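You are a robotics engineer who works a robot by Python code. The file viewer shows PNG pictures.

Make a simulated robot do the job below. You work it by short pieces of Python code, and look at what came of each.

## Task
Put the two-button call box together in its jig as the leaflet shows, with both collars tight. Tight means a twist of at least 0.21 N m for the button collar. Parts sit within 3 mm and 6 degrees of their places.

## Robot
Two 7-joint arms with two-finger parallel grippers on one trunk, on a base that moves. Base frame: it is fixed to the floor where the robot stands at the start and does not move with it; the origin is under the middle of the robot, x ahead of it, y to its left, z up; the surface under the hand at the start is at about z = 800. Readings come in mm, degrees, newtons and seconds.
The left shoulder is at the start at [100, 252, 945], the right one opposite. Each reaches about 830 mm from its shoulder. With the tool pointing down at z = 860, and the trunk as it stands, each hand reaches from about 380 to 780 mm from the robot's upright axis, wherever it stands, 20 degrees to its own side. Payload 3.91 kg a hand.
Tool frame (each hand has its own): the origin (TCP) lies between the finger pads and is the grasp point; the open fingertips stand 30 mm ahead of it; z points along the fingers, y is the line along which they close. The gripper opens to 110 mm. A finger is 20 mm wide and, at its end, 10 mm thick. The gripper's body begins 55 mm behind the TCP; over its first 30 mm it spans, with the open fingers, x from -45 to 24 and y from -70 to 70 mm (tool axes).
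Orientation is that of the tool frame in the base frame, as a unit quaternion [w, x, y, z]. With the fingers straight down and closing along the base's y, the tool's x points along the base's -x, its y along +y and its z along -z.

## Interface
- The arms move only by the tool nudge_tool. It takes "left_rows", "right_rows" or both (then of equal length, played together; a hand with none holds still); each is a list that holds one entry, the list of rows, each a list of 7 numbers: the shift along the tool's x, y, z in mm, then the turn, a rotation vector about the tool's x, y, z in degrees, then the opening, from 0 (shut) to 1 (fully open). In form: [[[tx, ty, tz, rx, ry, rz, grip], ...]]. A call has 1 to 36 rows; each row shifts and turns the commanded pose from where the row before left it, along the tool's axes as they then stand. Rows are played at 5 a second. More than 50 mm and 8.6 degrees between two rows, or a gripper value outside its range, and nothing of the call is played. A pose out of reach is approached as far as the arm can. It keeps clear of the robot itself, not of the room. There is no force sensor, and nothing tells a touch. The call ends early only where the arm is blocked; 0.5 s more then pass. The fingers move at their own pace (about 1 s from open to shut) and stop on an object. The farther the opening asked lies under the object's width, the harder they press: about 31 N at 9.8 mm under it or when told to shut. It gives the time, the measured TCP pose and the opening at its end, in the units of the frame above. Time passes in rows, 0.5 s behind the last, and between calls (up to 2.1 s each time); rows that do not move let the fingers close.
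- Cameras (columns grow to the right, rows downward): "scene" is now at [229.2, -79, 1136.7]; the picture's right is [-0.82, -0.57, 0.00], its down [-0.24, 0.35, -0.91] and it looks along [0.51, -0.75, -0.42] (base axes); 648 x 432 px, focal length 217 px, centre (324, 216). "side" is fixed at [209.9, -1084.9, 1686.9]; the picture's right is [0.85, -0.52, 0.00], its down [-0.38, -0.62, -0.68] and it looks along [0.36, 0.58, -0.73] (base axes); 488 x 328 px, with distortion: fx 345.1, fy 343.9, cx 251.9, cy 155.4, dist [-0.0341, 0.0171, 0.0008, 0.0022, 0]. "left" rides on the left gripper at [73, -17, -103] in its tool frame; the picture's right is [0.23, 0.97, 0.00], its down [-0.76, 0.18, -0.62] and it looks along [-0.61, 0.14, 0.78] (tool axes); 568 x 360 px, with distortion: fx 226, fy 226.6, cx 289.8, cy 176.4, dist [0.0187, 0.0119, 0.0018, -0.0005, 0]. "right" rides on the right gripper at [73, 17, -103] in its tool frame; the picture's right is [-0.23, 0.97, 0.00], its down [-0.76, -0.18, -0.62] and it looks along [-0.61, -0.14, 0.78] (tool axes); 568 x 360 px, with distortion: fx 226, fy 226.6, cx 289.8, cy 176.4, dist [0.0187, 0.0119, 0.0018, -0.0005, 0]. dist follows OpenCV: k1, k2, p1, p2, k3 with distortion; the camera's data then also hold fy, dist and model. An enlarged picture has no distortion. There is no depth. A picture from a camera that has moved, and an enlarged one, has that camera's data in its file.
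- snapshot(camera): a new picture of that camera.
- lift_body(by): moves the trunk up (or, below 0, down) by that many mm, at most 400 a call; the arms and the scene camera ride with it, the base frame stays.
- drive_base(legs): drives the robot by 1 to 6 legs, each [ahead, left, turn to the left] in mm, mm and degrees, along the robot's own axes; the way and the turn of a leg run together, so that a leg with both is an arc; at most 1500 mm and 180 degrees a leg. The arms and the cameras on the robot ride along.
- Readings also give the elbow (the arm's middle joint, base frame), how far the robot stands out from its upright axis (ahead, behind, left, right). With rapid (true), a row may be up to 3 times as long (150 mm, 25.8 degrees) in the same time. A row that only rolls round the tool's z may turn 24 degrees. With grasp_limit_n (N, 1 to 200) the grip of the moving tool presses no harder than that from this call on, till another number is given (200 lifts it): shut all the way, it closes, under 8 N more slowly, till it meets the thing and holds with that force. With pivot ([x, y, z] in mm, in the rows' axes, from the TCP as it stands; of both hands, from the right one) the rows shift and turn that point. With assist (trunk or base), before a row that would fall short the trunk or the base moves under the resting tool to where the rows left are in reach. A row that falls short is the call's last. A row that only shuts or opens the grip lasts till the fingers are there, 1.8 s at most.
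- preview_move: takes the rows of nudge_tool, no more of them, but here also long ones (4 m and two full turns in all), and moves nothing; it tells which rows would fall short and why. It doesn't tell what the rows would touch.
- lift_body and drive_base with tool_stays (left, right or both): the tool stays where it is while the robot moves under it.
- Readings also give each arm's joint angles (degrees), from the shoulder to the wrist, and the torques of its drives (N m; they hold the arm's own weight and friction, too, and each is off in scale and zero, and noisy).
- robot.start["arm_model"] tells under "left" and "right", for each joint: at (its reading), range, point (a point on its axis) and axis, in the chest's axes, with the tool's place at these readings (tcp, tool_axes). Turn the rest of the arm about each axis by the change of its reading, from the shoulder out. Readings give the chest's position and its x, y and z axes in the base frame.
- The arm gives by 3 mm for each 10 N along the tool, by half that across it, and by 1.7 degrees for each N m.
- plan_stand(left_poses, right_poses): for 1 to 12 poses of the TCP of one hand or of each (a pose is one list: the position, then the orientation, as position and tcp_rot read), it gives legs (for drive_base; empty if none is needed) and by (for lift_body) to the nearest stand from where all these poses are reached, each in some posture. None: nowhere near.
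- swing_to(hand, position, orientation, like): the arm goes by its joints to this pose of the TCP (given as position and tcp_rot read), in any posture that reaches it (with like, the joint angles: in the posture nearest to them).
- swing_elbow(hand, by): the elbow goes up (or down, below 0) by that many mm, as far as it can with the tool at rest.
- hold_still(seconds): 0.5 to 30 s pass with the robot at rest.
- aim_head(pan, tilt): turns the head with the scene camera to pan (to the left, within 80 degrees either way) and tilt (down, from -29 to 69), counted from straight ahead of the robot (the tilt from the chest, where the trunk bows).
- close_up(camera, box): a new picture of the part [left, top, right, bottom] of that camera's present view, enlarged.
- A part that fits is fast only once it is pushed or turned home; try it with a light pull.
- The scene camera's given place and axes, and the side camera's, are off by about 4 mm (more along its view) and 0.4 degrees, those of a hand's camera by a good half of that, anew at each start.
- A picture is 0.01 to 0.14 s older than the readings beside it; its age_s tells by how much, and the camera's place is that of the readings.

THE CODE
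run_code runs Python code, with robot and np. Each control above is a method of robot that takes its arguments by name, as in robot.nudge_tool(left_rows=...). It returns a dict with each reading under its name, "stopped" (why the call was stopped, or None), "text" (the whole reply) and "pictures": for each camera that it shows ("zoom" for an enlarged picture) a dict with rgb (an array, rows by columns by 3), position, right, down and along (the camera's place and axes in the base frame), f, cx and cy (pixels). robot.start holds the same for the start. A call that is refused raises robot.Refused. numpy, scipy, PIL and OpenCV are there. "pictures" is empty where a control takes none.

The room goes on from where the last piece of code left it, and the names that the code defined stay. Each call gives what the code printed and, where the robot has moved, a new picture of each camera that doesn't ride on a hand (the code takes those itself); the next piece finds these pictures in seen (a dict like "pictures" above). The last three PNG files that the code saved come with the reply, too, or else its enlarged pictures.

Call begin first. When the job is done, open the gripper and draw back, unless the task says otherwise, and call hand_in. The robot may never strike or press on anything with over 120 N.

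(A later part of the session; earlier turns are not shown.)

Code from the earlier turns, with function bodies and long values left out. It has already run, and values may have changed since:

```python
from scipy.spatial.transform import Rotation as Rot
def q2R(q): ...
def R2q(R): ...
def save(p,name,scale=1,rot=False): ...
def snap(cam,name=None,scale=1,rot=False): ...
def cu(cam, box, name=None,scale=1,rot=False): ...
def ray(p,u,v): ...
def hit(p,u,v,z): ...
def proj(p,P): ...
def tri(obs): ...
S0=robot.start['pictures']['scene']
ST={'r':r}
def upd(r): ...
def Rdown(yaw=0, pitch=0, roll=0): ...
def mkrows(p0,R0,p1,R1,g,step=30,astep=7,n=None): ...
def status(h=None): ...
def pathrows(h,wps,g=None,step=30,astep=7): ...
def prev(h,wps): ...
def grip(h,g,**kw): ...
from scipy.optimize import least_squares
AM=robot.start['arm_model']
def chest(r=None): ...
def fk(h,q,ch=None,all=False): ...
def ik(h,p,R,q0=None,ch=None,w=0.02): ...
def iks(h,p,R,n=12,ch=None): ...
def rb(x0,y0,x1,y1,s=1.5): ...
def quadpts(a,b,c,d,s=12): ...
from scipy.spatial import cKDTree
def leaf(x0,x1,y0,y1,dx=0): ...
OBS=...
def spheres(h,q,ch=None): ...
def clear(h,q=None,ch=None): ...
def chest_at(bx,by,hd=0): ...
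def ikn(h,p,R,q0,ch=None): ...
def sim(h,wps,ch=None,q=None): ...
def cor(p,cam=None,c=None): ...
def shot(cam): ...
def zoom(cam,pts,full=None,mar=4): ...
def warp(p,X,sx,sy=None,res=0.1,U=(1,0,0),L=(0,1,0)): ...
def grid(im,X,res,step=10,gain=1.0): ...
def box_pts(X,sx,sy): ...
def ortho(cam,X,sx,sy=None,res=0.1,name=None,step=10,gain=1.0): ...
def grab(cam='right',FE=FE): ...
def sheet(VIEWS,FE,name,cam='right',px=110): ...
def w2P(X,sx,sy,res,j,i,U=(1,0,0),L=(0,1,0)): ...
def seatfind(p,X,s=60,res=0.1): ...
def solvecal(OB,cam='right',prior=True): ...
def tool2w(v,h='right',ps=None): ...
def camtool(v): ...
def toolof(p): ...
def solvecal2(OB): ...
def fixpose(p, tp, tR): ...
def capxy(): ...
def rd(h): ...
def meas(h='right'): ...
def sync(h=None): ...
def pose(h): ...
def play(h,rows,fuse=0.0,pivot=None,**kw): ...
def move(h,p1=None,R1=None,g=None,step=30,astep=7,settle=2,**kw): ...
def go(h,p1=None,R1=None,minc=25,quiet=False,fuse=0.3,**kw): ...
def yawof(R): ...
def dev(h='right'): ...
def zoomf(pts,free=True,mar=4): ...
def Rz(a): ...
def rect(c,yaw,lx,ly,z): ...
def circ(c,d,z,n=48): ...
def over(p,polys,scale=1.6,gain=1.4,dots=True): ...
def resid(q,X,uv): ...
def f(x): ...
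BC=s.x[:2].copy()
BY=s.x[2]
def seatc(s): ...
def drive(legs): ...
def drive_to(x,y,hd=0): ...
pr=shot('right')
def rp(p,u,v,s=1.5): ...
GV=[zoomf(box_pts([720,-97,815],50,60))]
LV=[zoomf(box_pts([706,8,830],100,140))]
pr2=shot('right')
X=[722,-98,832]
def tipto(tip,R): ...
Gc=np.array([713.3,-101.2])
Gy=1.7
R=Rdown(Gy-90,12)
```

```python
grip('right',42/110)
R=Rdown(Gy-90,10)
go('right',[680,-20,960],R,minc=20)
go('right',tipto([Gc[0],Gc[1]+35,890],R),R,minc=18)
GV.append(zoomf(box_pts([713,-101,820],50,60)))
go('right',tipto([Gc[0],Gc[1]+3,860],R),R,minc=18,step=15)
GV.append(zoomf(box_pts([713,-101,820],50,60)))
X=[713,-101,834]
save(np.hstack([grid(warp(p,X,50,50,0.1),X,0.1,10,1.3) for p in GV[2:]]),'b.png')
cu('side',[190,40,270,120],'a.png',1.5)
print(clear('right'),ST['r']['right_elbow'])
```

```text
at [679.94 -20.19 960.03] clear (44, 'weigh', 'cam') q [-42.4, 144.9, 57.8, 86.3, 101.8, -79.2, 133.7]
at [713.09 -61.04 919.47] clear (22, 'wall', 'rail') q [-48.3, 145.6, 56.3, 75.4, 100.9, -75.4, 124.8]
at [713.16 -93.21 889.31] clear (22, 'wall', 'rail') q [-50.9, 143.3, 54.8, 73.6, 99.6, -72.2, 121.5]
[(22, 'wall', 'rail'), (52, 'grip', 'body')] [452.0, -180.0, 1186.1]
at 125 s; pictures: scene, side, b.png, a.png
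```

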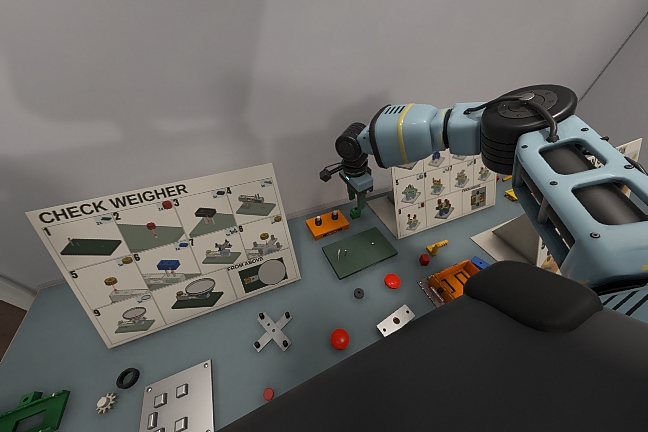

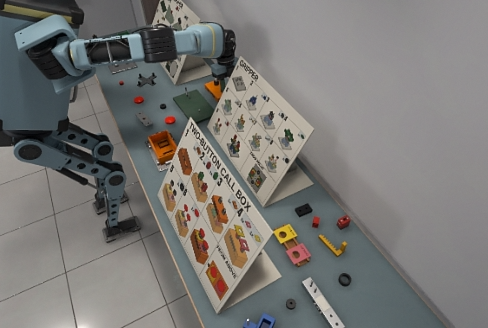

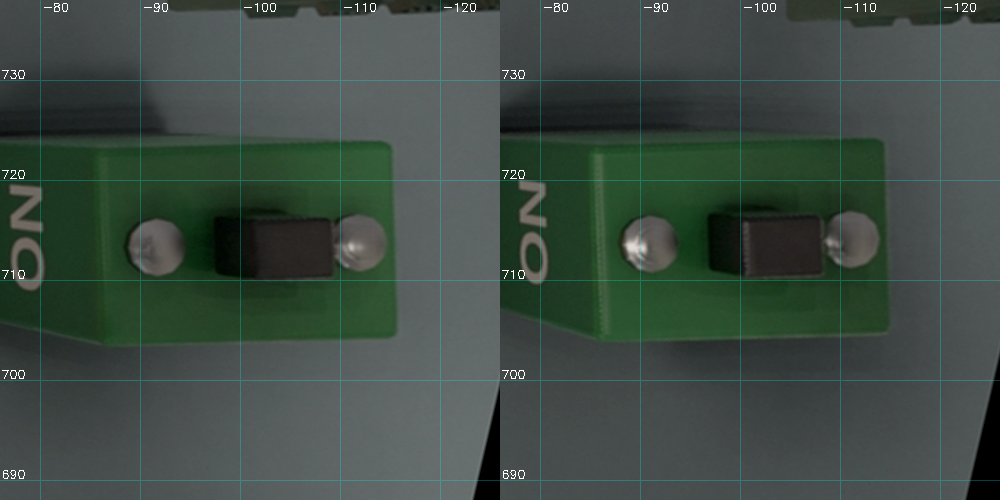

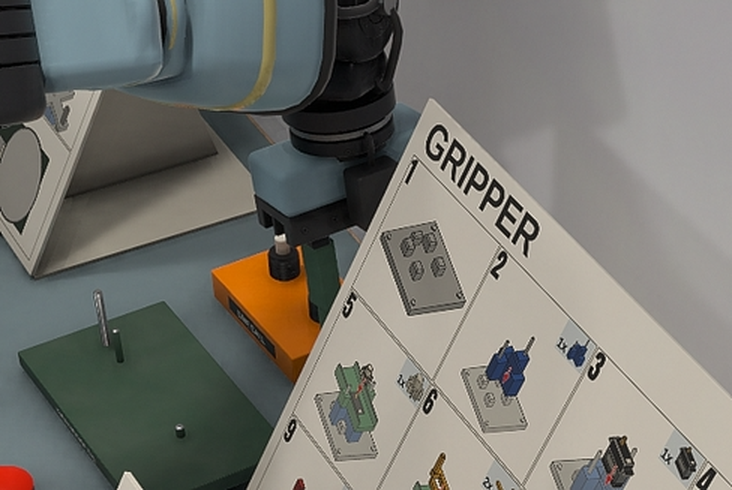

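```python
Gc=np.array([713.9,-100.5])
go('right',tipto([Gc[0],Gc[1]-1.4,845],R),R,minc=18,step=10)
go('right',tipto([Gc[0],Gc[1]-1.4,818],R),R,minc=18,step=8)
r=grip('right',0,grasp_limit_n=20);r=grip('right',0,grasp_limit_n=200);print(r['right_opening'],dev())
pg=zoomf(box_pts([713,-101,825],60,60),mar=12);TG=pg['tool']
def boxm(c,yaw,lx,ly,z0,z1): return [rect(c,yaw,lx,ly,z0),rect(c,yaw,lx,ly,z1)]
save(over(pg,boxm(Gc,Gy,20,30,800,834)),'a.png')
```

```text
at [713.94 -96.69 874.76] clear (21, 'wall', 'rail') q [-52.5, 143.6, 54.4, 72.4, 99.3, -70.7, 121.1]
at [713.69 -96.55 847.37] clear (20, 'wall', 'rail') q [-55.4, 144.6, 53.8, 70.8, 98.7, -68.0, 121.2]
19.2 (array([ 0.03,  0.25, -0.68]), array([ 0.1 , -0.02, -0.11]))
at 129 s; pictures: scene, side, a.png
```

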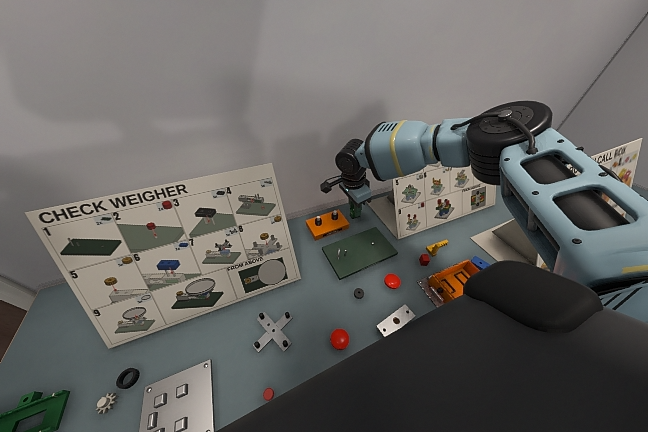

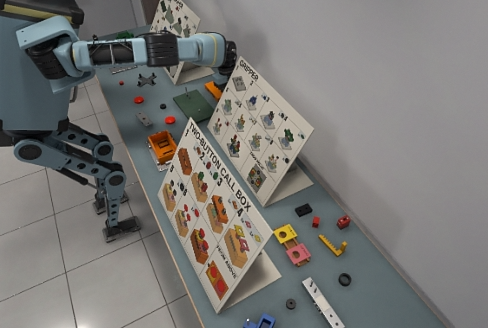

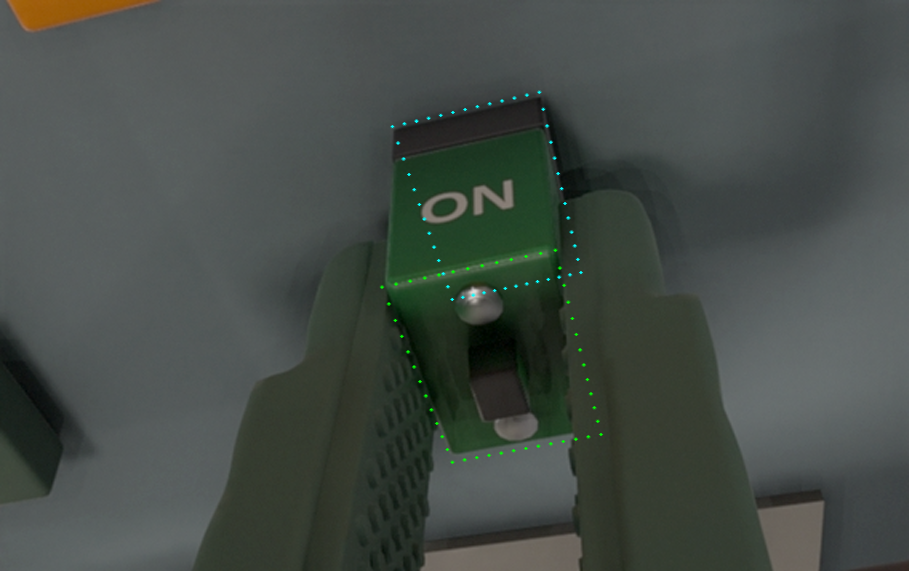

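```python
def hold(Xobj,Robj,T): tp,tR=T;return tR.T@(np.array(Xobj,float)-tp),tR.T@Robj
def toolfor(Xobj,Robj,Hd): tR=Robj@Hd[1].T;return np.array(Xobj,float)-tR@Hd[0],tR
def objat(T,Hd): return T[0]+T[1]@Hd[0],T[1]@Hd[1]
HB=hold([714.1,-100.3,800.5],Rz(Gy-90),TG);print(HB)   # object x = long side
p,R=pose('right')
go('right',p+[0,0,45],R,minc=18,step=10)
go('right',[690,-40,950],R,minc=18)
go('right',[600,-20,990],R,minc=18)
tp,tR=toolfor([*seatc(1),900],Rz(BY),HB)
go('right',[520,-60,990],tR)
drive_to(10,170)
upd(robot.aim_head(pan=-35,tilt=45));
go('right',*toolfor([*seatc(1),865],Rz(BY),HB))
def BOXM(): return [rect(BC,BY,71.7,119.6,841.1),rect(seatc(1),BY,36.1,26.1,814.6),rect(seatc(-1),BY,36.1,26.1,814.6)]
def blockm(T,Hd):
    X,Ro=objat(T,Hd);return [X+rect([0,0],0,29.6,19.8,z)@Ro.T for z in (0,34)]
pz=zoomf(box_pts([390,-190,835],90,110))
save(over(pz,BOXM()+blockm(pz['tool'],HB),1.8),'a.png');print(ST['r']['right_opening'])
```

```text
(array([ 4.08,  0.26, 46.4 ]), array([[-0.99,  0.  , -0.17],
       [ 0.  ,  1.  ,  0.  ],
       [ 0.17, -0.  , -0.99]]))
at [713.38 -96.7  892.48] clear (22, 'wall', 'rail') q [-50.2, 143.1, 54.1, 73.5, 100.2, -72.1, 120.9]
at [690.32 -39.9  949.92] clear (45, 'wall', 'rail') q [-45.7, 143.9, 58.5, 82.9, 100.0, -78.6, 130.4]
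at [600.15 -20.49 990.2 ] clear (96, 'weigh', 'cam') q [-35.1, 136.0, 57.1, 106.7, 100.7, -81.4, 144.1]
at [520.   -60.26 989.63] clear (131, 'grip', 'finger') q [-27.4, 111.5, 56.0, 130.4, 91.0, -77.1, 61.3]
base [7.5, 170.6, -0.0] None R [ 420.45 -142.42  989.54] L [ 387.4  549.5 1169.9] (160, 'call', 'rail') (310, 'weigh', 'finger')
at [ 388.86 -175.5   911.56] clear (126, 'call', 'rail') q [-32.7, 102.7, 47.2, 134.5, 77.0, -71.3, 60.1]
19.2
at 142 s; pictures: scene, side, a.png
```

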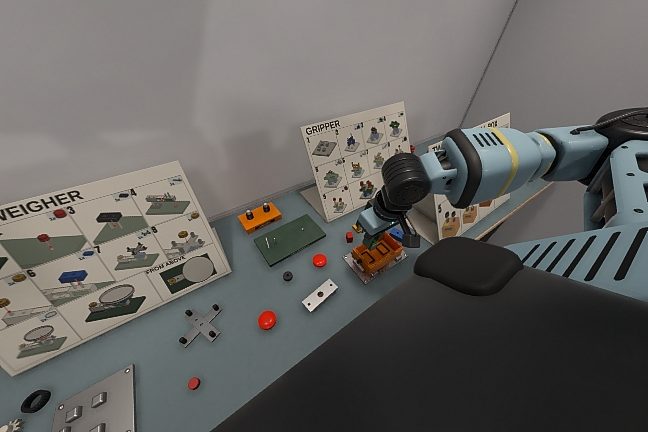

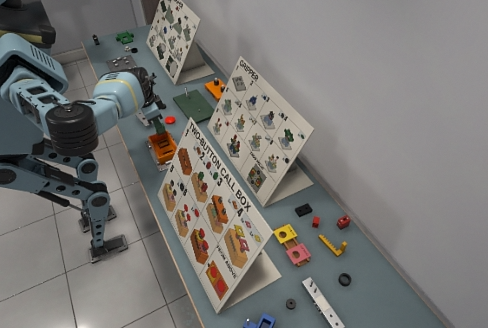

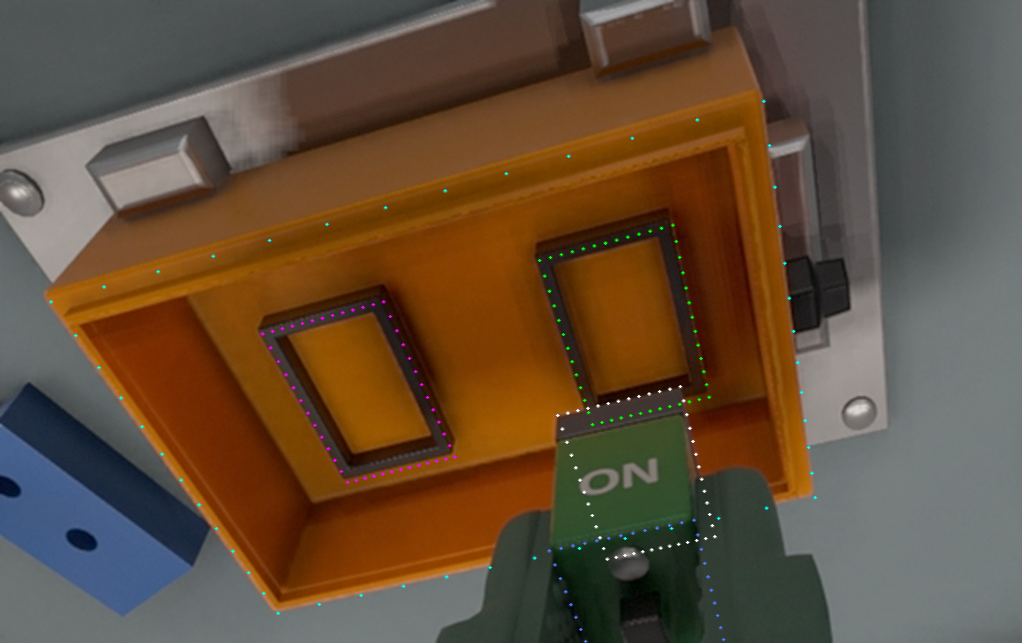

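```python
BC=BC+[-1.1,-0.6]
go('right',*toolfor([*seatc(1),832],Rz(BY),HB),step=10)
pz=zoomf(box_pts([391,-175,822],55,50));save(over(pz,BOXM()+blockm(pz['tool'],HB),1.6),'a.png')
go('right',*toolfor([*seatc(1),819.5],Rz(BY),HB),step=6)
pz=zoomf(box_pts([391,-175,822],55,50));save(over(pz,BOXM()+blockm(pz['tool'],HB),1.6),'b.png');print(objat(pz['tool'],HB)[0],seatc(1))
```

```text
at [ 387.7  -176.21  878.21] clear (123, 'call', 'rail') q [-36.6, 103.9, 44.0, 133.4, 71.6, -66.3, 61.5]
at [ 387.29 -176.37  865.8 ] clear (123, 'call', 'rail') q [-38.1, 104.4, 42.9, 133.0, 69.6, -64.6, 62.5]
[ 391.   -176.11  819.23] [ 391.51 -176.32]
at 144 s; pictures: scene, side, a.png, b.png
```

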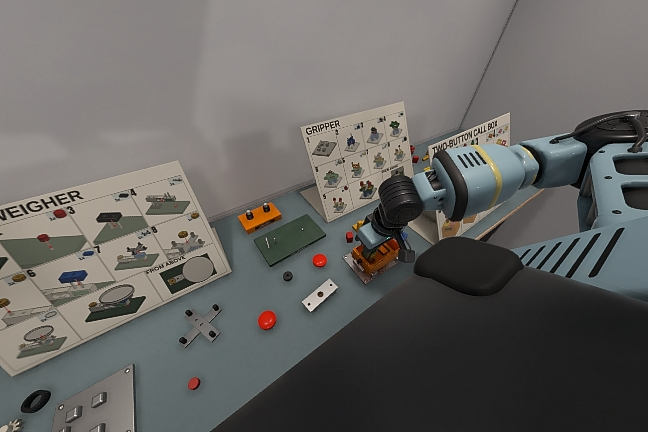

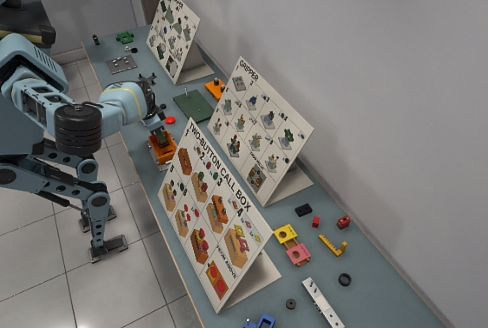

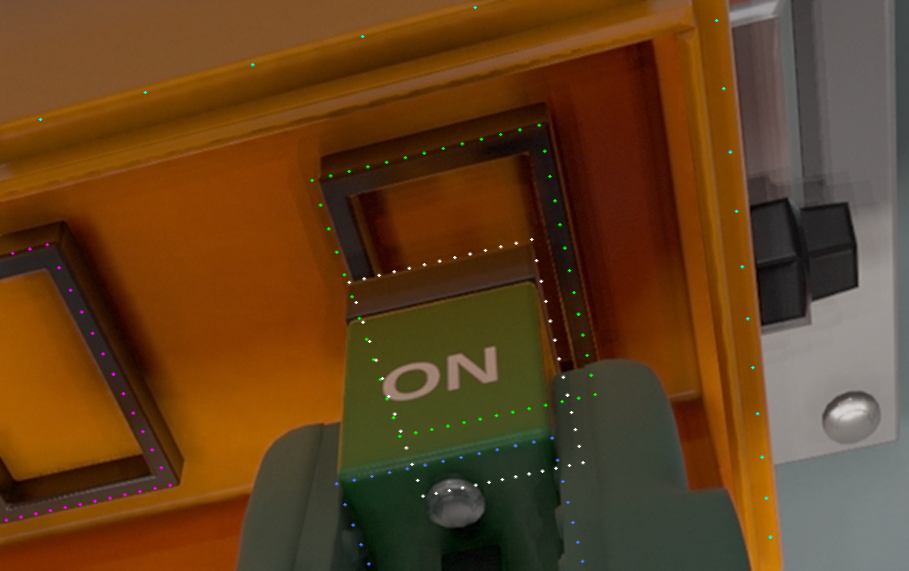

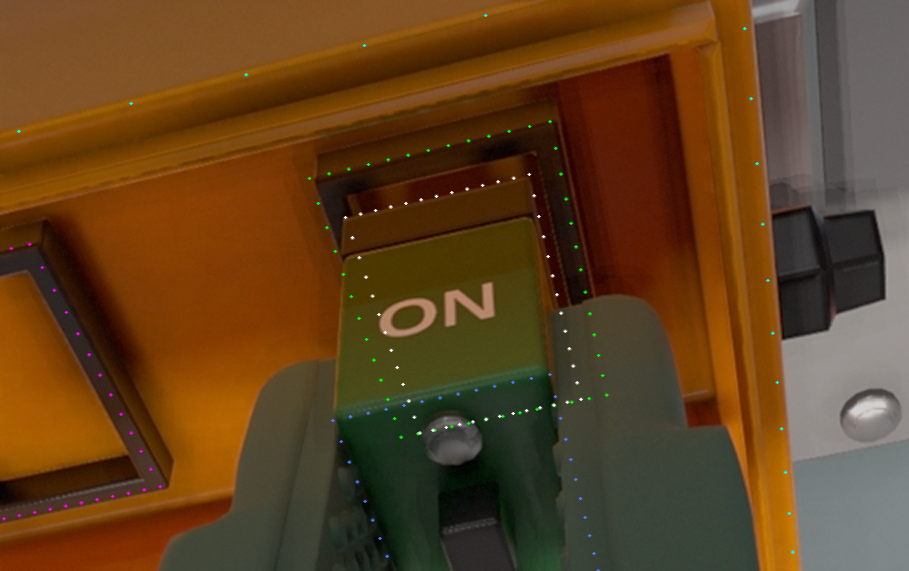

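```python
def pk(p,uv,z,s=1.6): return hit(p,(uv[0]+.5)/s,(uv[1]+.5)/s,z)
zb=objat(pz['tool'],HB)[0][2]
a=[pk(pz,u,814.6) for u in [(347,195),(536,153)]];b=[pk(pz,u,zb) for u in [(343,219),(531,177)]]
print(a,b,np.linalg.norm(a[1]-a[0]),np.linalg.norm(b[1]-b[0]),np.mean(a,0)-np.mean(b,0))
```

```text
[array([ 375.98, -185.48,  814.6 ]), array([ 376.98, -164.8 ,  814.6 ])] [array([ 375.99, -185.78,  819.23]), array([ 376.89, -165.58,  819.23])] 20.70430382372095 20.21422294962023 [ 0.03  0.54 -4.63]
at 144 s; pictures: none, as the robot has not moved
```

```python
def rel(d,step=4,settle=2,h='right',**kw):
    p,R=pose(h);r=move(h,p+np.array(d,float),R,step=step,settle=settle,**kw)
    return r
rel([0.3,0.55,-3.2])
pz=zoomf(box_pts([391,-175,822],55,50));save(over(pz,[],1.6),'a.png');print(objat(pz['tool'],HB)[0],dev(),ST['r']['right_joint torques'])
```

```text
[ 391.44 -175.96  816.51] (array([-0.36, -0.49,  0.47]), array([ 0.07, -0.11,  0.08])) [9.14, 4.81, 6.13, 0.48, -0.19, 0.16, -0.02]
at 145 s; pictures: scene, side, a.png
```

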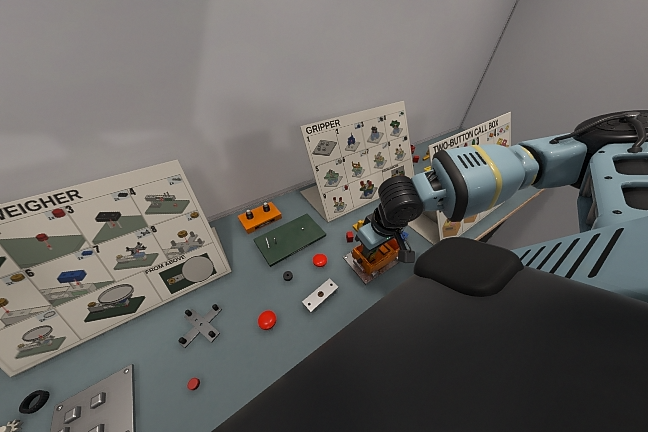

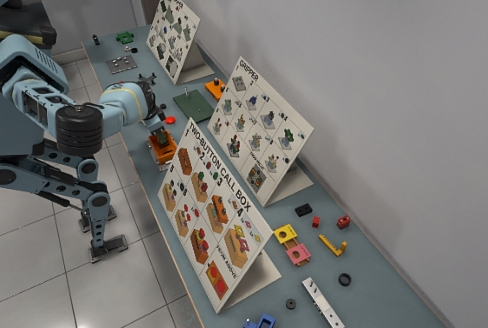

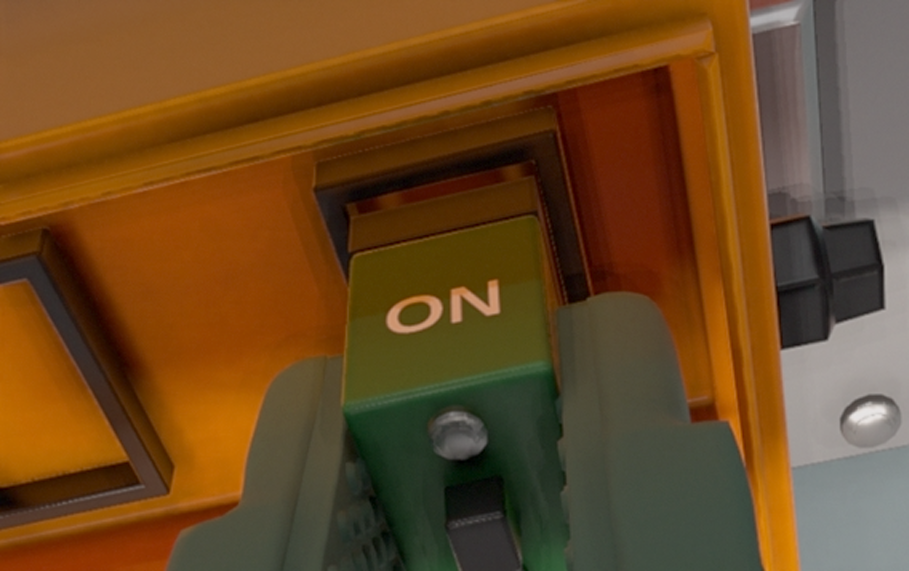

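```python
a=[pk(pz,u,814.6) for u in [(345,204),(536,162)]];b=[pk(pz,u,816.4) for u in [(351,218),(537,177)]];print(np.mean(a,0)-np.mean(b,0))
def rep(Hd,tag=''):
    d,a=dev();pm,Rm=meas();print(tag,'obj cmd',objat(pose('right'),Hd)[0],'dev',d,a,'open',ST['r']['right_opening'],'tq',ST['r']['right_joint torques'])
for i in range(2):
    rel([0,0,-2.5],step=1.5);rep(HB)
pz=zoomf(box_pts([391,-175,822],55,50),free=False);save(over(pz,[],1.4),'a.png')
```

```text
[-0.72 -0.15 -1.8 ]
 obj cmd [ 391.59 -175.69  813.69] dev [0.13 0.58 0.36] [ 0.13 -0.11  0.05] open 19.2 tq [9.75, 4.19, 6.24, 0.92, -0.08, 0.05, -0.07]
 obj cmd [ 391.59 -175.69  811.19] dev [ 0.38 -0.06  0.72] [ 0.01 -0.09  0.11] open 19.2 tq [9.38, 4.44, 6.13, 0.88, -0.1, 0.09, -0.07]
at 147 s; pictures: scene, side, a.png
```

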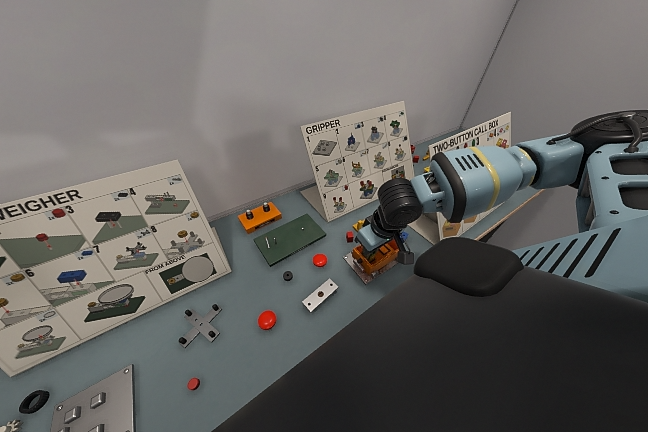

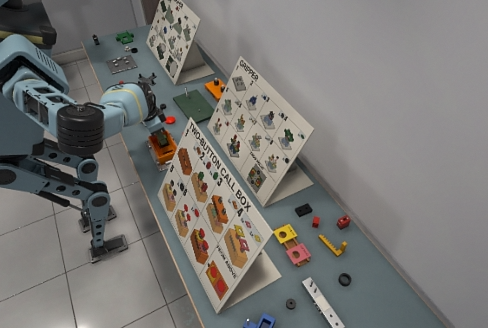

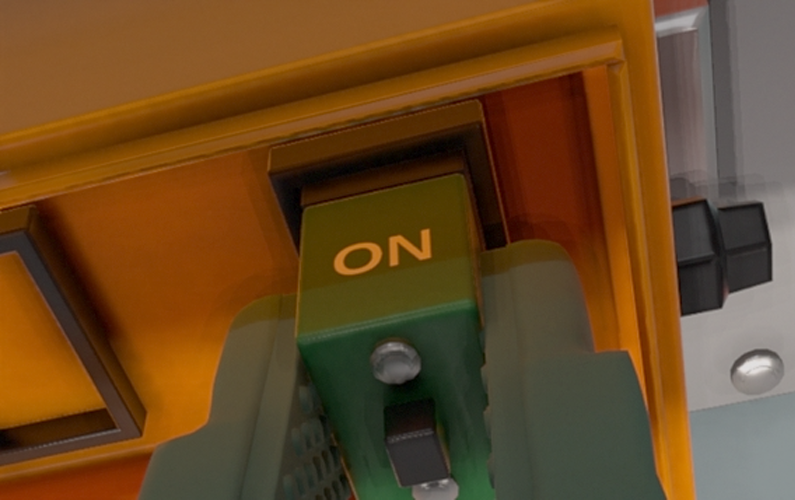

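```python
def jac(h='right'):
    q=np.array(ST['r'][h+'_joint angles'],float);p0,R0=fk(h,q);J=np.zeros((6,7))
    for i in range(7):
        q2=q.copy();q2[i]+=0.1;p1,R1=fk(h,q2);J[:3,i]=(p1-p0)/1000/np.radians(0.1);J[3:,i]=Rot.from_matrix(R1@R0.T).as_rotvec()/np.radians(0.1)
    return J
def tq(h='right'): return np.array(ST['r'][h+'_joint torques'],float)
def force(t0,h='right'):
    J=jac(h);w=np.array([1,1,1,1,2,2,2.]);return np.linalg.lstsq(J[:3].T*w[:,None],(tq(h)-t0)*w,rcond=None)[0]  # force of the hand on the thing
T0=np.array([9.5,4.4,6.15,0.85,-0.1,0.08,-0.06])
for i in range(5):
    rel([0,0,-2],step=1);rep(HB);print('   F',force(T0))
    if force(T0)[2]<-22: break
pz=zoomf(box_pts([391,-175,822],55,50),free=False);save(over(pz,[],1.4),'a.png')
```

```text
obj cmd [ 391.59 -175.69  809.19] dev [0.05 0.7  0.93] [ 0.   -0.05  0.13] open 19.2 tq [9.77, 4.19, 6.07, 0.99, -0.08, 0.05, -0.04]
   F [-0.56 -0.27  0.92]
 obj cmd [ 391.59 -175.69  807.19] dev [0.16 0.7  2.97] [-0.16  0.01  0.16] open 19.2 tq [8.42, 3.73, 4.92, 0.78, 0.02, 0.26, 0.0]
   F [ 0.19  0.39 -4.13]
 obj cmd [ 391.59 -175.69  805.19] dev [0.32 1.29 5.5 ] [-0.23 -0.02  0.09] open 19.2 tq [7.1, 3.77, 3.88, 0.76, 0.12, 0.44, -0.02]
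   F [ 0.89  1.48 -8.89]
 obj cmd [ 391.59 -175.69  803.19] dev [0.33 1.42 7.47] [-0.26 -0.03  0.09] open 19.2 tq [5.72, 3.71, 2.75, 0.74, 0.19, 0.63, -0.03]
   F [  1.64   2.51 -13.92]
 obj cmd [ 391.59 -175.69  801.19] dev [0.39 1.55 9.43] [-0.27 -0.05  0.09] open 19.2 tq [4.36, 3.67, 1.6, 0.67, 0.27, 0.79, -0.04]
   F [  2.36   3.41 -18.87]
at 151 s; pictures: scene, side, a.png
```

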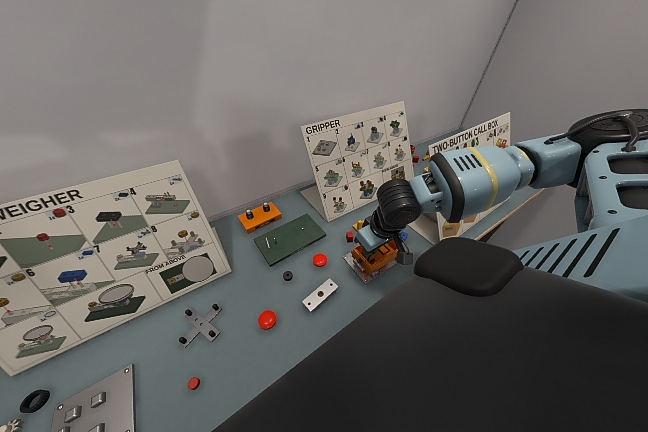

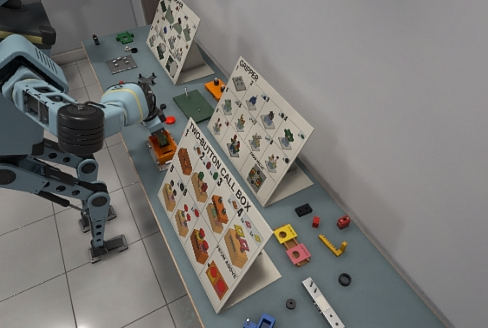

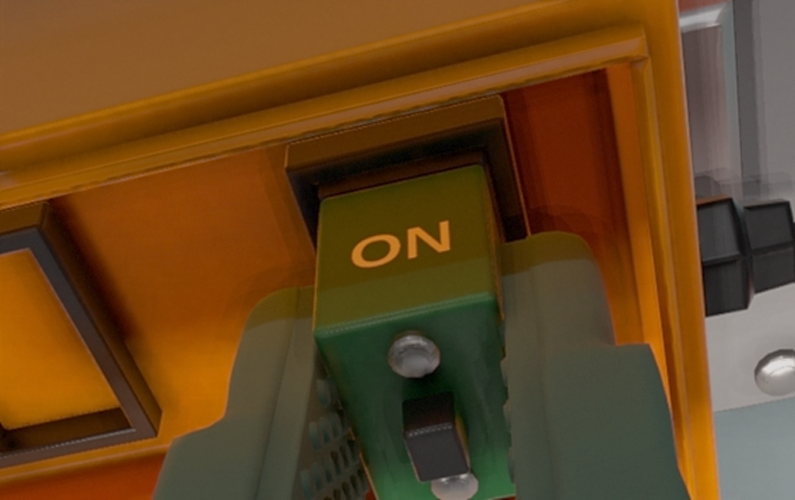

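```python
def zat(p,uv,xy,s):
    o,d=ray(p,(uv[0]+.5)/s,(uv[1]+.5)/s);t=np.dot(np.array(xy[:2])-o[:2],d[:2])/np.dot(d[:2],d[:2]);return (o+t*d)[2]
A=pk(pz,(287,170),814.6,1.4);print('floor z',zat(pz,(288,146),A,1.4));A=pk(pz,(505,119),814.6,1.4);print('floor z',zat(pz,(501,96),A,1.4))
A=pk(pz,(319,187),814.6,1.4);print('foot top z',zat(pz,(320,199),A,1.4),'block top',zat(pz,(315,337),A,1.4))
A=pk(pg,(394,130),800.5);print('on table: foot top',zat(pg,(395,160),A,1.6),'block top',zat(pg,(387,287),A,1.6))
for i in range(2):
    rel([0,0,-2],step=1);rep(HB);print('   F',force(T0))
```

```text
floor z 809.210927028349
floor z 809.2099470700692
foot top z 817.1719119510183 block top 843.281334663133
on table: foot top 807.6507226311505 block top 833.6969683929883
 obj cmd [ 391.59 -175.69  799.19] dev [ 0.51  1.69 11.41] [-0.29 -0.07  0.09] open 19.2 tq [2.89, 3.79, 0.5, 0.58, 0.33, 0.94, -0.03]
   F [  3.27   4.46 -24.14]
 obj cmd [ 391.59 -175.69  797.19] dev [ 0.35  1.5  13.08] [-0.15 -0.33  0.09] open 19.2 tq [1.43, 3.43, -0.93, 0.21, 0.49, 0.63, -0.11]
   F [  2.57   3.4  -28.14]
at 153 s; pictures: scene, side
```

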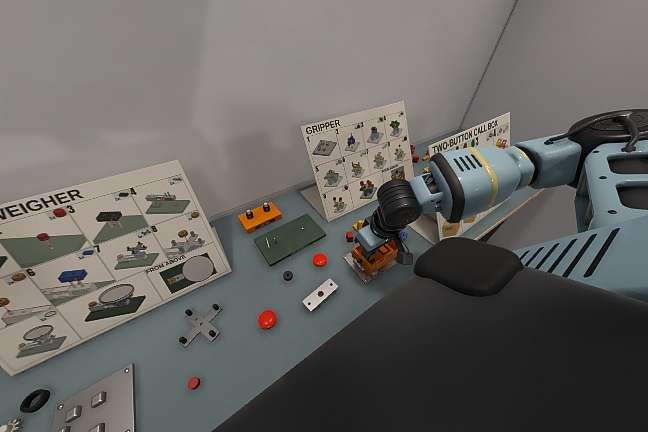

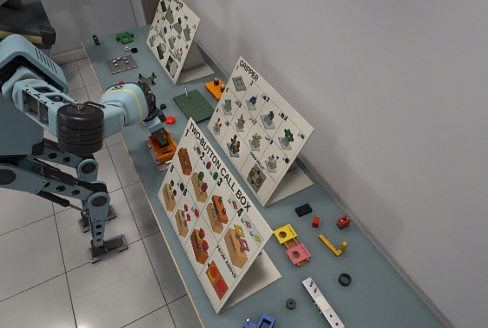

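```python
pz=zoomf(box_pts([391,-175,822],55,50),free=False);im1=over(pz,[],1.0)
rel([0,0,11.5],step=3);rep(HB);print('   F',force(T0))
for i in range(3):
    rel([0,0,1.3],step=1);rep(HB);print('   F',force(T0))
pz2=zoomf(box_pts([391,-175,822],55,50),free=False);save(np.hstack([im1,over(pz2,[],1.0)]),'a.png')
```

```text
obj cmd [ 391.59 -175.69  808.69] dev [0.33 1.22 1.33] [-0.09 -0.15  0.12] open 19.2 tq [8.45, 4.59, 5.49, 0.61, 0.05, 0.01, -0.06]
   F [ 0.15  0.19 -3.08]
 obj cmd [ 391.59 -175.69  809.99] dev [0.5  0.12 1.02] [0.15 0.27 0.07] open 19.2 tq [9.95, 4.67, 6.07, 0.88, 0.1, 0.06, -0.04]
   F [-0.59  0.11  1.14]
 obj cmd [ 391.59 -175.69  811.29] dev [ 0.18 -0.66 -0.18] [0.29 0.29 0.09] open 19.2 tq [10.02, 3.99, 6.6, 0.77, -0.18, 0.07, -0.02]
   F [-0.1  -0.64  1.76]
 obj cmd [ 391.59 -175.69  812.59] dev [-0.41 -0.5  -1.18] [0.29 0.22 0.17] open 19.2 tq [9.95, 4.22, 6.53, 0.76, -0.14, 0.07, -0.04]
   F [-0.03 -0.41  1.43]
at 157 s; pictures: scene, side, a.png
```

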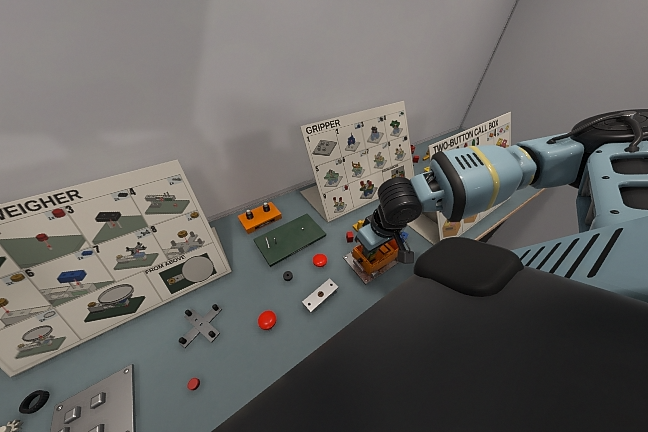

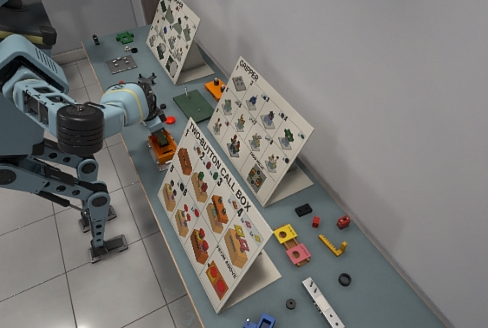

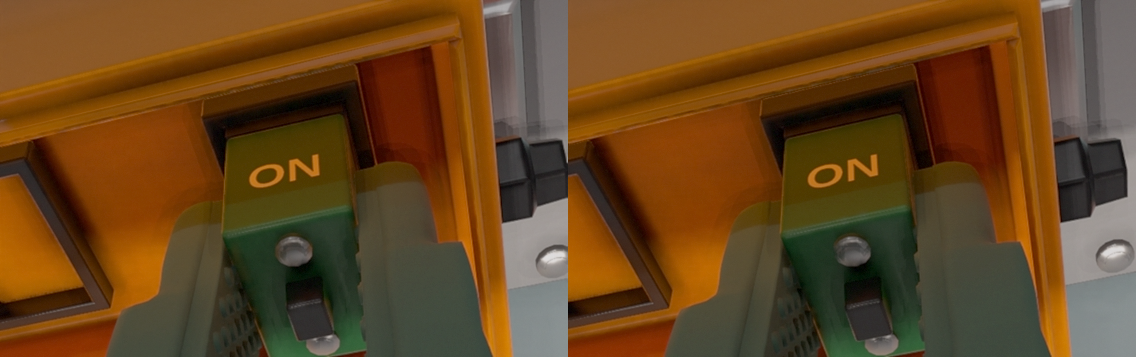

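```python
for i in range(2):
    rel([0,0,1.3],step=1);rep(HB);print('   F',force(T0))
pz2=zoomf(box_pts([391,-175,822],55,50),free=False);save(np.hstack([im1,over(pz2,[],1.0)]),'a.png')
```

```text
obj cmd [ 391.59 -175.69  813.89] dev [-0.19 -0.06 -0.32] [0.24 0.29 0.01] open 19.2 tq [9.53, 4.76, 6.24, 0.53, -0.22, 0.14, -0.01]
   F [ 1.14  0.16 -0.87]
 obj cmd [ 391.59 -175.69  815.19] dev [ 0.5  -0.11 -1.01] [0.32 0.33 0.13] open 19.2 tq [10.15, 3.97, 6.48, 0.88, -0.16, 0.06, -0.04]
   F [-0.4  -0.66  2.09]
at 159 s; pictures: scene, side, a.png
```

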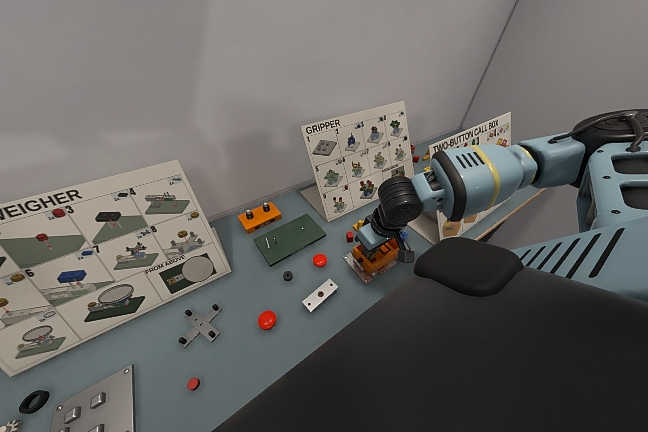

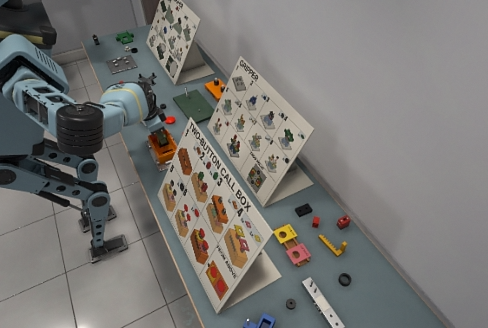

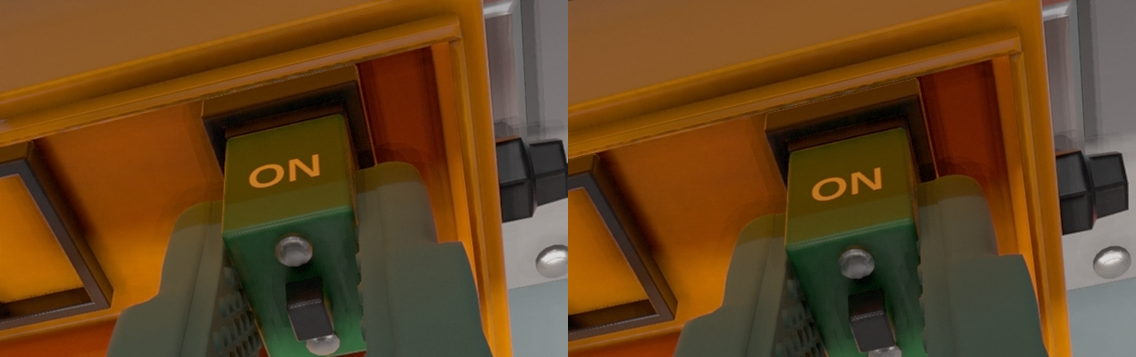

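```python
rel([0,0,-7.5],step=1);rep(HB);print('   F',force(T0))
rel([0,0,1.8],step=1);rep(HB);print('   F',force(T0))
grip('right',27/110);print(ST['r']['right_opening'])
rel([0,0,12],step=4)
rel([0,0,45],step=15,fuse=0.3)
grip('right',1)
go('right',[392,-204,920],Rdown(0))
pz=zoomf(box_pts([388,-204,845],90,135))
save(over(pz,BOXM()+[rect(seatc(1),BY,29.6,19.8,843)],1.6),'a.png')
```

```text
obj cmd [ 391.59 -175.69  807.69] dev [-0.24  0.77  3.01] [-0.03 -0.08  0.06] open 19.2 tq [8.52, 3.76, 5.01, 0.65, 0.05, 0.2, -0.07]
   F [ 0.12  0.11 -3.75]
 obj cmd [ 391.59 -175.69  809.49] dev [-0.13  0.79  1.32] [0.   0.04 0.06] open 19.2 tq [8.84, 4.27, 5.38, 0.72, 0.05, 0.12, -0.05]
   F [ 0.    0.21 -2.46]
26.8
at [ 392.2  -203.68  920.11] clear (95, 'call', 'rail') q [-28.0, 103.7, 45.1, 125.9, 90.5, -76.9, 46.1]
at 167 s; pictures: scene, side, a.png
```

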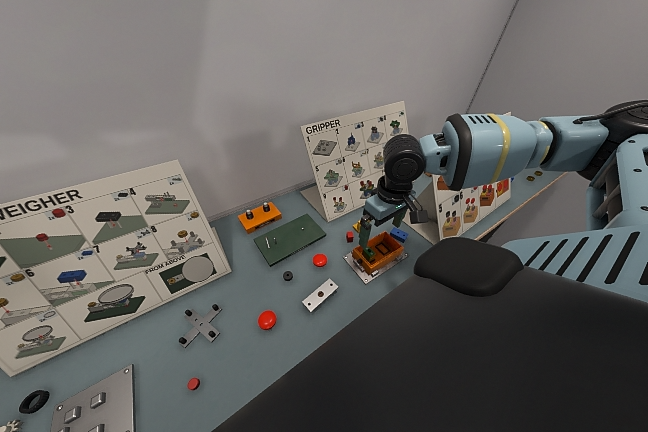

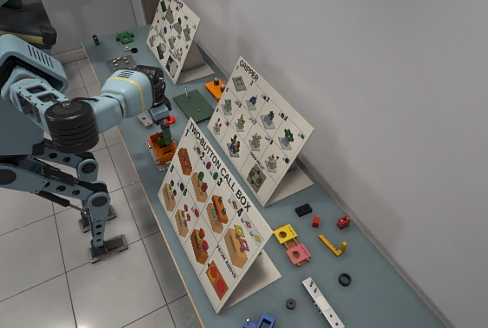

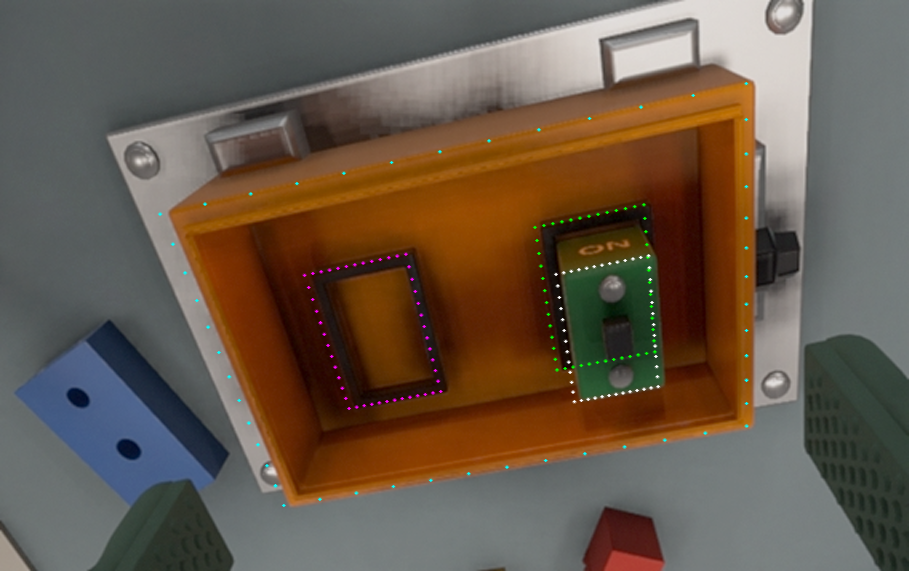

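```python
print('bench right front corner',hit(S0,462,198,800),'wall base',hit(S0,440,192,800),'floor',hit(S0,440,322,0),hit(S0,412,320,0))
for b in [(110,-560),(110,-650),(110,-750),(110,-850),(60,-850),(110,-950)]:
    ch=chest_at(*b)
    for n,p,R in [('red',(725,-754,848),Rdown(10,10)),('yel',(557,-697,845),Rdown(90)),('pink',(557,-767,845),Rdown(90)),('col',(614,-892,835),Rdown(0))]:
        q,e=ikn('right',np.array(p,float),R,[-30,125,40,100,100,-70,49-yawof(R)],ch);print(b,n,q.round(0),round(e,1),clear('right',q,ch),fk('right',q,ch,True)[2][3].round(0))
```

```text
bench right front corner [  240.44 -1186.61   800.  ] wall base [  335.91 -1222.91   800.  ] floor [  174.77 -1238.99     0.  ] [  318.27 -1157.31     0.  ]
(110, -560) red [-66. 147.  76.  81.  83. -65.  41.] 7.2 [(52, 'wall', 'body'), (88, 'call', 'upper')] [ 467. -969. 1117.]
(110, -560) yel [-60. 147.  67. 111.  86. -69. -12.] 0.1 [(22, 'call', 'fore'), (80, 'grip', 'body')] [ 467. -971. 1146.]
(110, -560) pink [-45. 143.  47. 114.  92. -55. -20.] 0.1 [(33, 'call', 'rail'), (139, 'grip', 'body')] [ 443. -995. 1209.]
(110, -560) col [-45. 132.  43.  99.  99. -56.  43.] 0.0 [(120, 'call', 'cam'), (141, 'wall', 'wrist')] [  405. -1046.  1193.]
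(110, -650) red [-66. 147.  76.  91.  78. -56.  52.] 53.8 [(79, 'wall', 'finger'), (122, 'call', 'fore')] [  467. -1059.  1118.]
(110, -650) yel [-66. 147.  75. 114.  80. -64.  -8.] 51.2 [(23, 'call', 'rail'), (124, 'grip', 'finger')] [  467. -1059.  1117.]
(110, -650) pink [-66. 147.  75. 110.  82. -74. -11.] 5.7 [(32, 'call', 'rail'), (145, 'grip', 'body')] [  467. -1060.  1117.]
(110, -650) col [-47. 143.  47. 101.  98. -55.  56.] 0.0 [(120, 'call', 'cam'), (141, 'wall', 'wrist')] [  446. -1086.  1196.]
(110, -750) red [-66. 147.  76.  98.  74. -46.  60.] 115.2 [(97, 'wall', 'finger'), (136, 'call', 'cam')] [  467. -1159.  1117.]
(110, -750) yel [-66. 147.  75. 116.  77. -51.  -4.] 120.9 [(26, 'call', 'finger'), (174, 'grip', 'finger')] [  467. -1160.  1117.]
(110, -750) pink [-66. 147.  75. 115.  79. -60.  -7.] 71.5 [(46, 'call', 'finger'), (193, 'wall', 'rail')] [  467. -1159.  1117.]
(110, -750) col [-66. 147.  74.  99.  85. -72.  67.] 7.1 [(123, 'call', 'cam'), (145, 'wall', 'body')] [  467. -1160.  1117.]
(110, -850) red [-66. 147.  76. 102.  70. -37.  66.] 184.8 [(115, 'wall', 'finger'), (179, 'call', 'cam')] [  467. -1259.  1117.]
(110, -850) yel [-66. 147.  74. 118.  75. -39.  -0.] 196.7 [(67, 'call', 'finger'), (208, 'wall', 'rail')] [  467. -1260.  1117.]
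(110, -850) pink [-66. 147.  75. 117.  76. -47.  -3.] 143.0 [(90, 'call', 'finger'), (202, 'wall', 'rail')] [  467. -1260.  1117.]
(110, -850) col [-66. 147.  75. 106.  81. -59.  75.] 68.6 [(167, 'call', 'finger'), (168, 'wall', 'body')] [  467. -1260.  1117.]
(60, -850) red [-66. 147.  76.  98.  71. -35.  62.] 203.8 [(133, 'wall', 'finger'), (176, 'call', 'cam')] [  417. -1259.  1117.]
(60, -850) yel [-66. 147.  75. 113.  76. -38.  -5.] 204.7 [(65, 'call', 'finger'), (227, 'wall', 'rail')] [  417. -1260.  1117.]
(60, -850) pink [-66. 147.  75. 112.  78. -45.  -8.] 151.6 [(90, 'call', 'finger'), (218, 'wall', 'rail')] [  417. -1259.  1117.]
(60, -850) col [-66. 147.  75. 100.  83. -56.  68.] 83.5 [(167, 'call', 'finger'), (183, 'wall', 'body')] [  417. -1259.  1117.]
(110, -950) red [-66. 147.  76. 106.  67. -31.  71.] 261.2 [(132, 'wall', 'finger'), (224, 'call', 'finger')] [  467. -1359.  1117.]
(110, -950) yel [-66. 147.  75. 119.  72. -32.   3.] 278.1 [(138, 'call', 'finger'), (215, 'wall', 'rail')] [  467. -1360.  1117.]
(110, -950) pink [-66. 147.  74. 119.  74. -37.   1.] 220.6 [(154, 'call', 'finger'), (210, 'wall', 'rail')] [  467. -1360.  1117.]
(110, -950) col [-66. 147.  74. 110.  78. -47.  80.] 137.0 [(185, 'wall', 'body'), (203, 'call', 'finger')] [  467. -1360.  1117.]
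at 167 s; pictures: none, as the robot has not moved
```

```python
OBS['rwall']=quadpts((-400,-1235,700),(808,-1235,700),(808,-1235,1600),(-400,-1235,1600),20);TREE={k:cKDTree(v) for k,v in OBS.items()}
def elbowscan(h,p,R,ch,q0,angs=range(-20,100,10)):
    # elbow angle 0: straight out to the side, 90: straight up
    rg=np.array(AM[h]['range']);out=[];q=np.array(q0,float);sg=-1 if h=='right' else 1
    for a in angs:
        def f(q):
            pp,RR,pts=fk(h,q,ch,True);ax=pts[5]-pts[1];ax/=np.linalg.norm(ax);up=np.array([0,0,1.])-ax*ax[2];up/=np.linalg.norm(up);sd=np.cross(up,ax)*sg
            e=pts[3]-pts[1];an=np.degrees(np.arctan2(e@up,e@sd))
            return np.r_[pp-p,np.degrees(Rot.from_matrix(R.T@RR).as_rotvec())*3,(an-a)*0.5]
        s=least_squares(f,np.clip(q0,rg[:,0]+.1,rg[:,1]-.1),bounds=(rg[:,0],rg[:,1]),max_nfev=40)
        if np.linalg.norm(s.fun)<1: out.append((a,s.x.round(0).astype(int).tolist(),[c for c in clear(h,s.x,ch)]))
    return out
for b in [(110,-520),(110,-620)]:
    ch=chest_at(*b)
    for n,p,R in [('red',(725,-754,848),Rdown(10,10)),('yel',(557,-697,845),Rdown(90))]:
        for q0 in ([-30,125,40,100,100,-70,49-yawof(R)],[120,40,-80,100,100,-90,60-yawof(R)]):
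            print(b,n)
            for o in elbowscan('right',np.array(p,float),R,ch,q0,range(10,100,15)): print('   ',o)
```

```text
(110, -520) red
    (10, [-66, 144, 76, 80, 85, -66, 36], [(46, 'wall', 'body'), (67, 'call', 'upper')])
    (25, [-57, 147, 61, 80, 94, -58, 36], [(46, 'wall', 'body'), (74, 'call', 'upper')])
(110, -520) red
    (10, [113, 36, -103, 80, 84, -67, 36], [(46, 'wall', 'body'), (67, 'call', 'upper')])
    (25, [124, 33, -120, 80, 95, -57, 36], [(46, 'wall', 'body'), (74, 'call', 'upper')])
    (40, [132, 27, -136, 80, 108, -47, 34], [(46, 'wall', 'body'), (81, 'call', 'upper')])
(110, -520) yel
    (10, [-65, 139, 73, 113, 82, -74, -17], [(11, 'call', 'fore'), (80, 'grip', 'body')])
    (25, [-51, 144, 56, 113, 89, -61, -16], [(20, 'call', 'fore'), (80, 'grip', 'body')])
(110, -520) yel
    (10, [115, 41, -107, 113, 82, -74, -17], [(11, 'call', 'fore'), (80, 'grip', 'body')])
    (25, [129, 36, -124, 113, 89, -61, -16], [(20, 'call', 'fore'), (80, 'grip', 'body')])
    (40, [140, 28, -139, 113, 97, -48, -17], [(32, 'call', 'fore'), (80, 'grip', 'body')])
(110, -620) red
(110, -620) red
    (10, [113, 23, -103, 76, 83, -68, 45], [(46, 'wall', 'body'), (103, 'call', 'upper')])
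    (25, [122, 20, -119, 76, 95, -58, 45], [(46, 'wall', 'body'), (105, 'call', 'upper')])
    (40, [130, 15, -133, 76, 108, -49, 43], [(46, 'wall', 'body'), (106, 'call', 'upper')])
    (55, [136, 8, -146, 76, 123, -40, 37], [(46, 'wall', 'body'), (106, 'call', 'upper')])
(110, -620) yel
(110, -620) yel
    (10, [115, 25, -106, 106, 84, -74, -8], [(30, 'call', 'fore'), (80, 'grip', 'body')])
    (25, [127, 20, -120, 106, 92, -62, -7], [(32, 'call', 'rail'), (80, 'grip', 'body')])
    (40, [136, 13, -133, 106, 102, -50, -9], [(32, 'call', 'rail'), (80, 'grip', 'body')])
    (55, [144, 5, -143, 106, 115, -38, -15], [(32, 'call', 'rail'), (80, 'grip', 'body')])
at 167 s; pictures: none, as the robot has not moved
```

```python
go('right',[380,-190,1050],Rdown(0))
go('right',[330,-230,1170],Rdown(0,10))
tgt=np.array([400,-150,1170.]);Rt=Rdown(0,15)
for o in elbowscan('right',tgt,Rt,chest(),[130,60,-90,120,100,-90,50],range(-20,70,15)): print(o)
```

```text
at [ 380.24 -190.22 1049.94] clear (131, 'call', 'rail') q [-17.5, 103.8, 58.7, 126.5, 106.2, -94.9, 48.0]
at [ 330.25 -230.31 1169.97] clear (160, 'call', 'finger') q [0.8, 96.1, 68.0, 125.0, 114.4, -112.6, 44.9]
(-20, [129, 66, -60, 123, 104, -113, 59], [(188, 'call', 'upper'), (303, 'grip', 'finger')])
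(-5, [161, 69, -99, 123, 110, -100, 55], [(193, 'call', 'finger'), (303, 'grip', 'finger')])
at 170 s; pictures: scene, side
```

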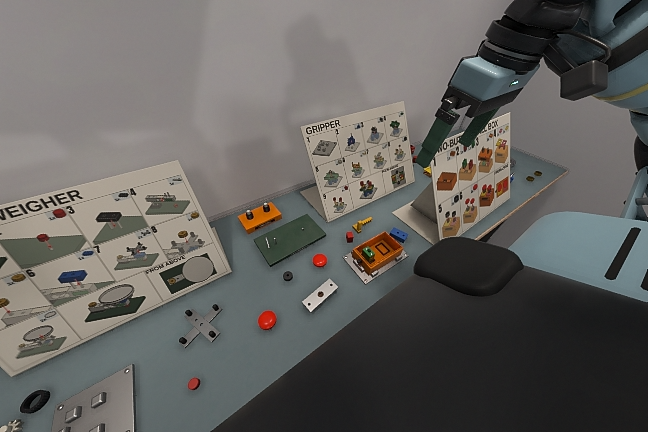

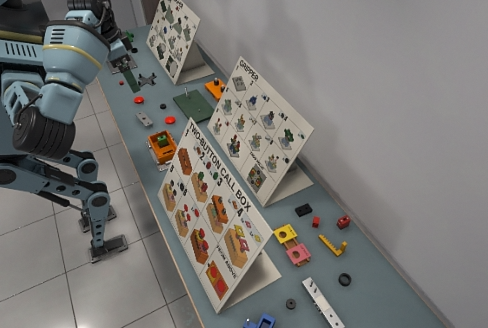

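```python
qa=np.array(ST['r']['right_joint angles']);qb=np.array([145,67,-80,123,107,-106,57.])
for t in np.linspace(0,1,7): q=qa+(qb-qa)*t;print(fk('right',q)[0].round(0),clear('right',q)[0])
try:
    r=upd(robot.swing_to(hand='right',position=tgt.tolist(),orientation=R2q(Rt),like=qb.tolist()));sync();status('right');print(r['right_elbow'])
except robot.Refused as e: print('refused',e)
```

```text
[ 330. -231. 1169.] (160, 'call', 'finger')
[ 329. -246. 1156.] (149, 'call', 'finger')
[ 339. -242. 1142.] (138, 'call', 'finger')
[ 357. -220. 1135.] (139, 'call', 'finger')
[ 377. -188. 1138.] (156, 'call', 'finger')
[ 393. -157. 1151.] (181, 'call', 'finger')
[ 401. -141. 1169.] (200, 'call', 'finger')
right pos [ 400.71 -150.85 1170.86] z [ 0.26  0.01 -0.96] y [-0.    1.    0.01] open 109.9 
   q [-33.2, 110.7, 96.5, 123.3, 106.9, -104.1, 56.4] tq [10.43, 5.21, 6.11, -3.06, -0.13, 0.08, -0.08]
   t 176.3 base [7.6, 170.6, -0.0] trunk [-404.0, 110.0] stopped None
[191.3, -381.0, 1223.4]
at 176 s; pictures: scene, side
```

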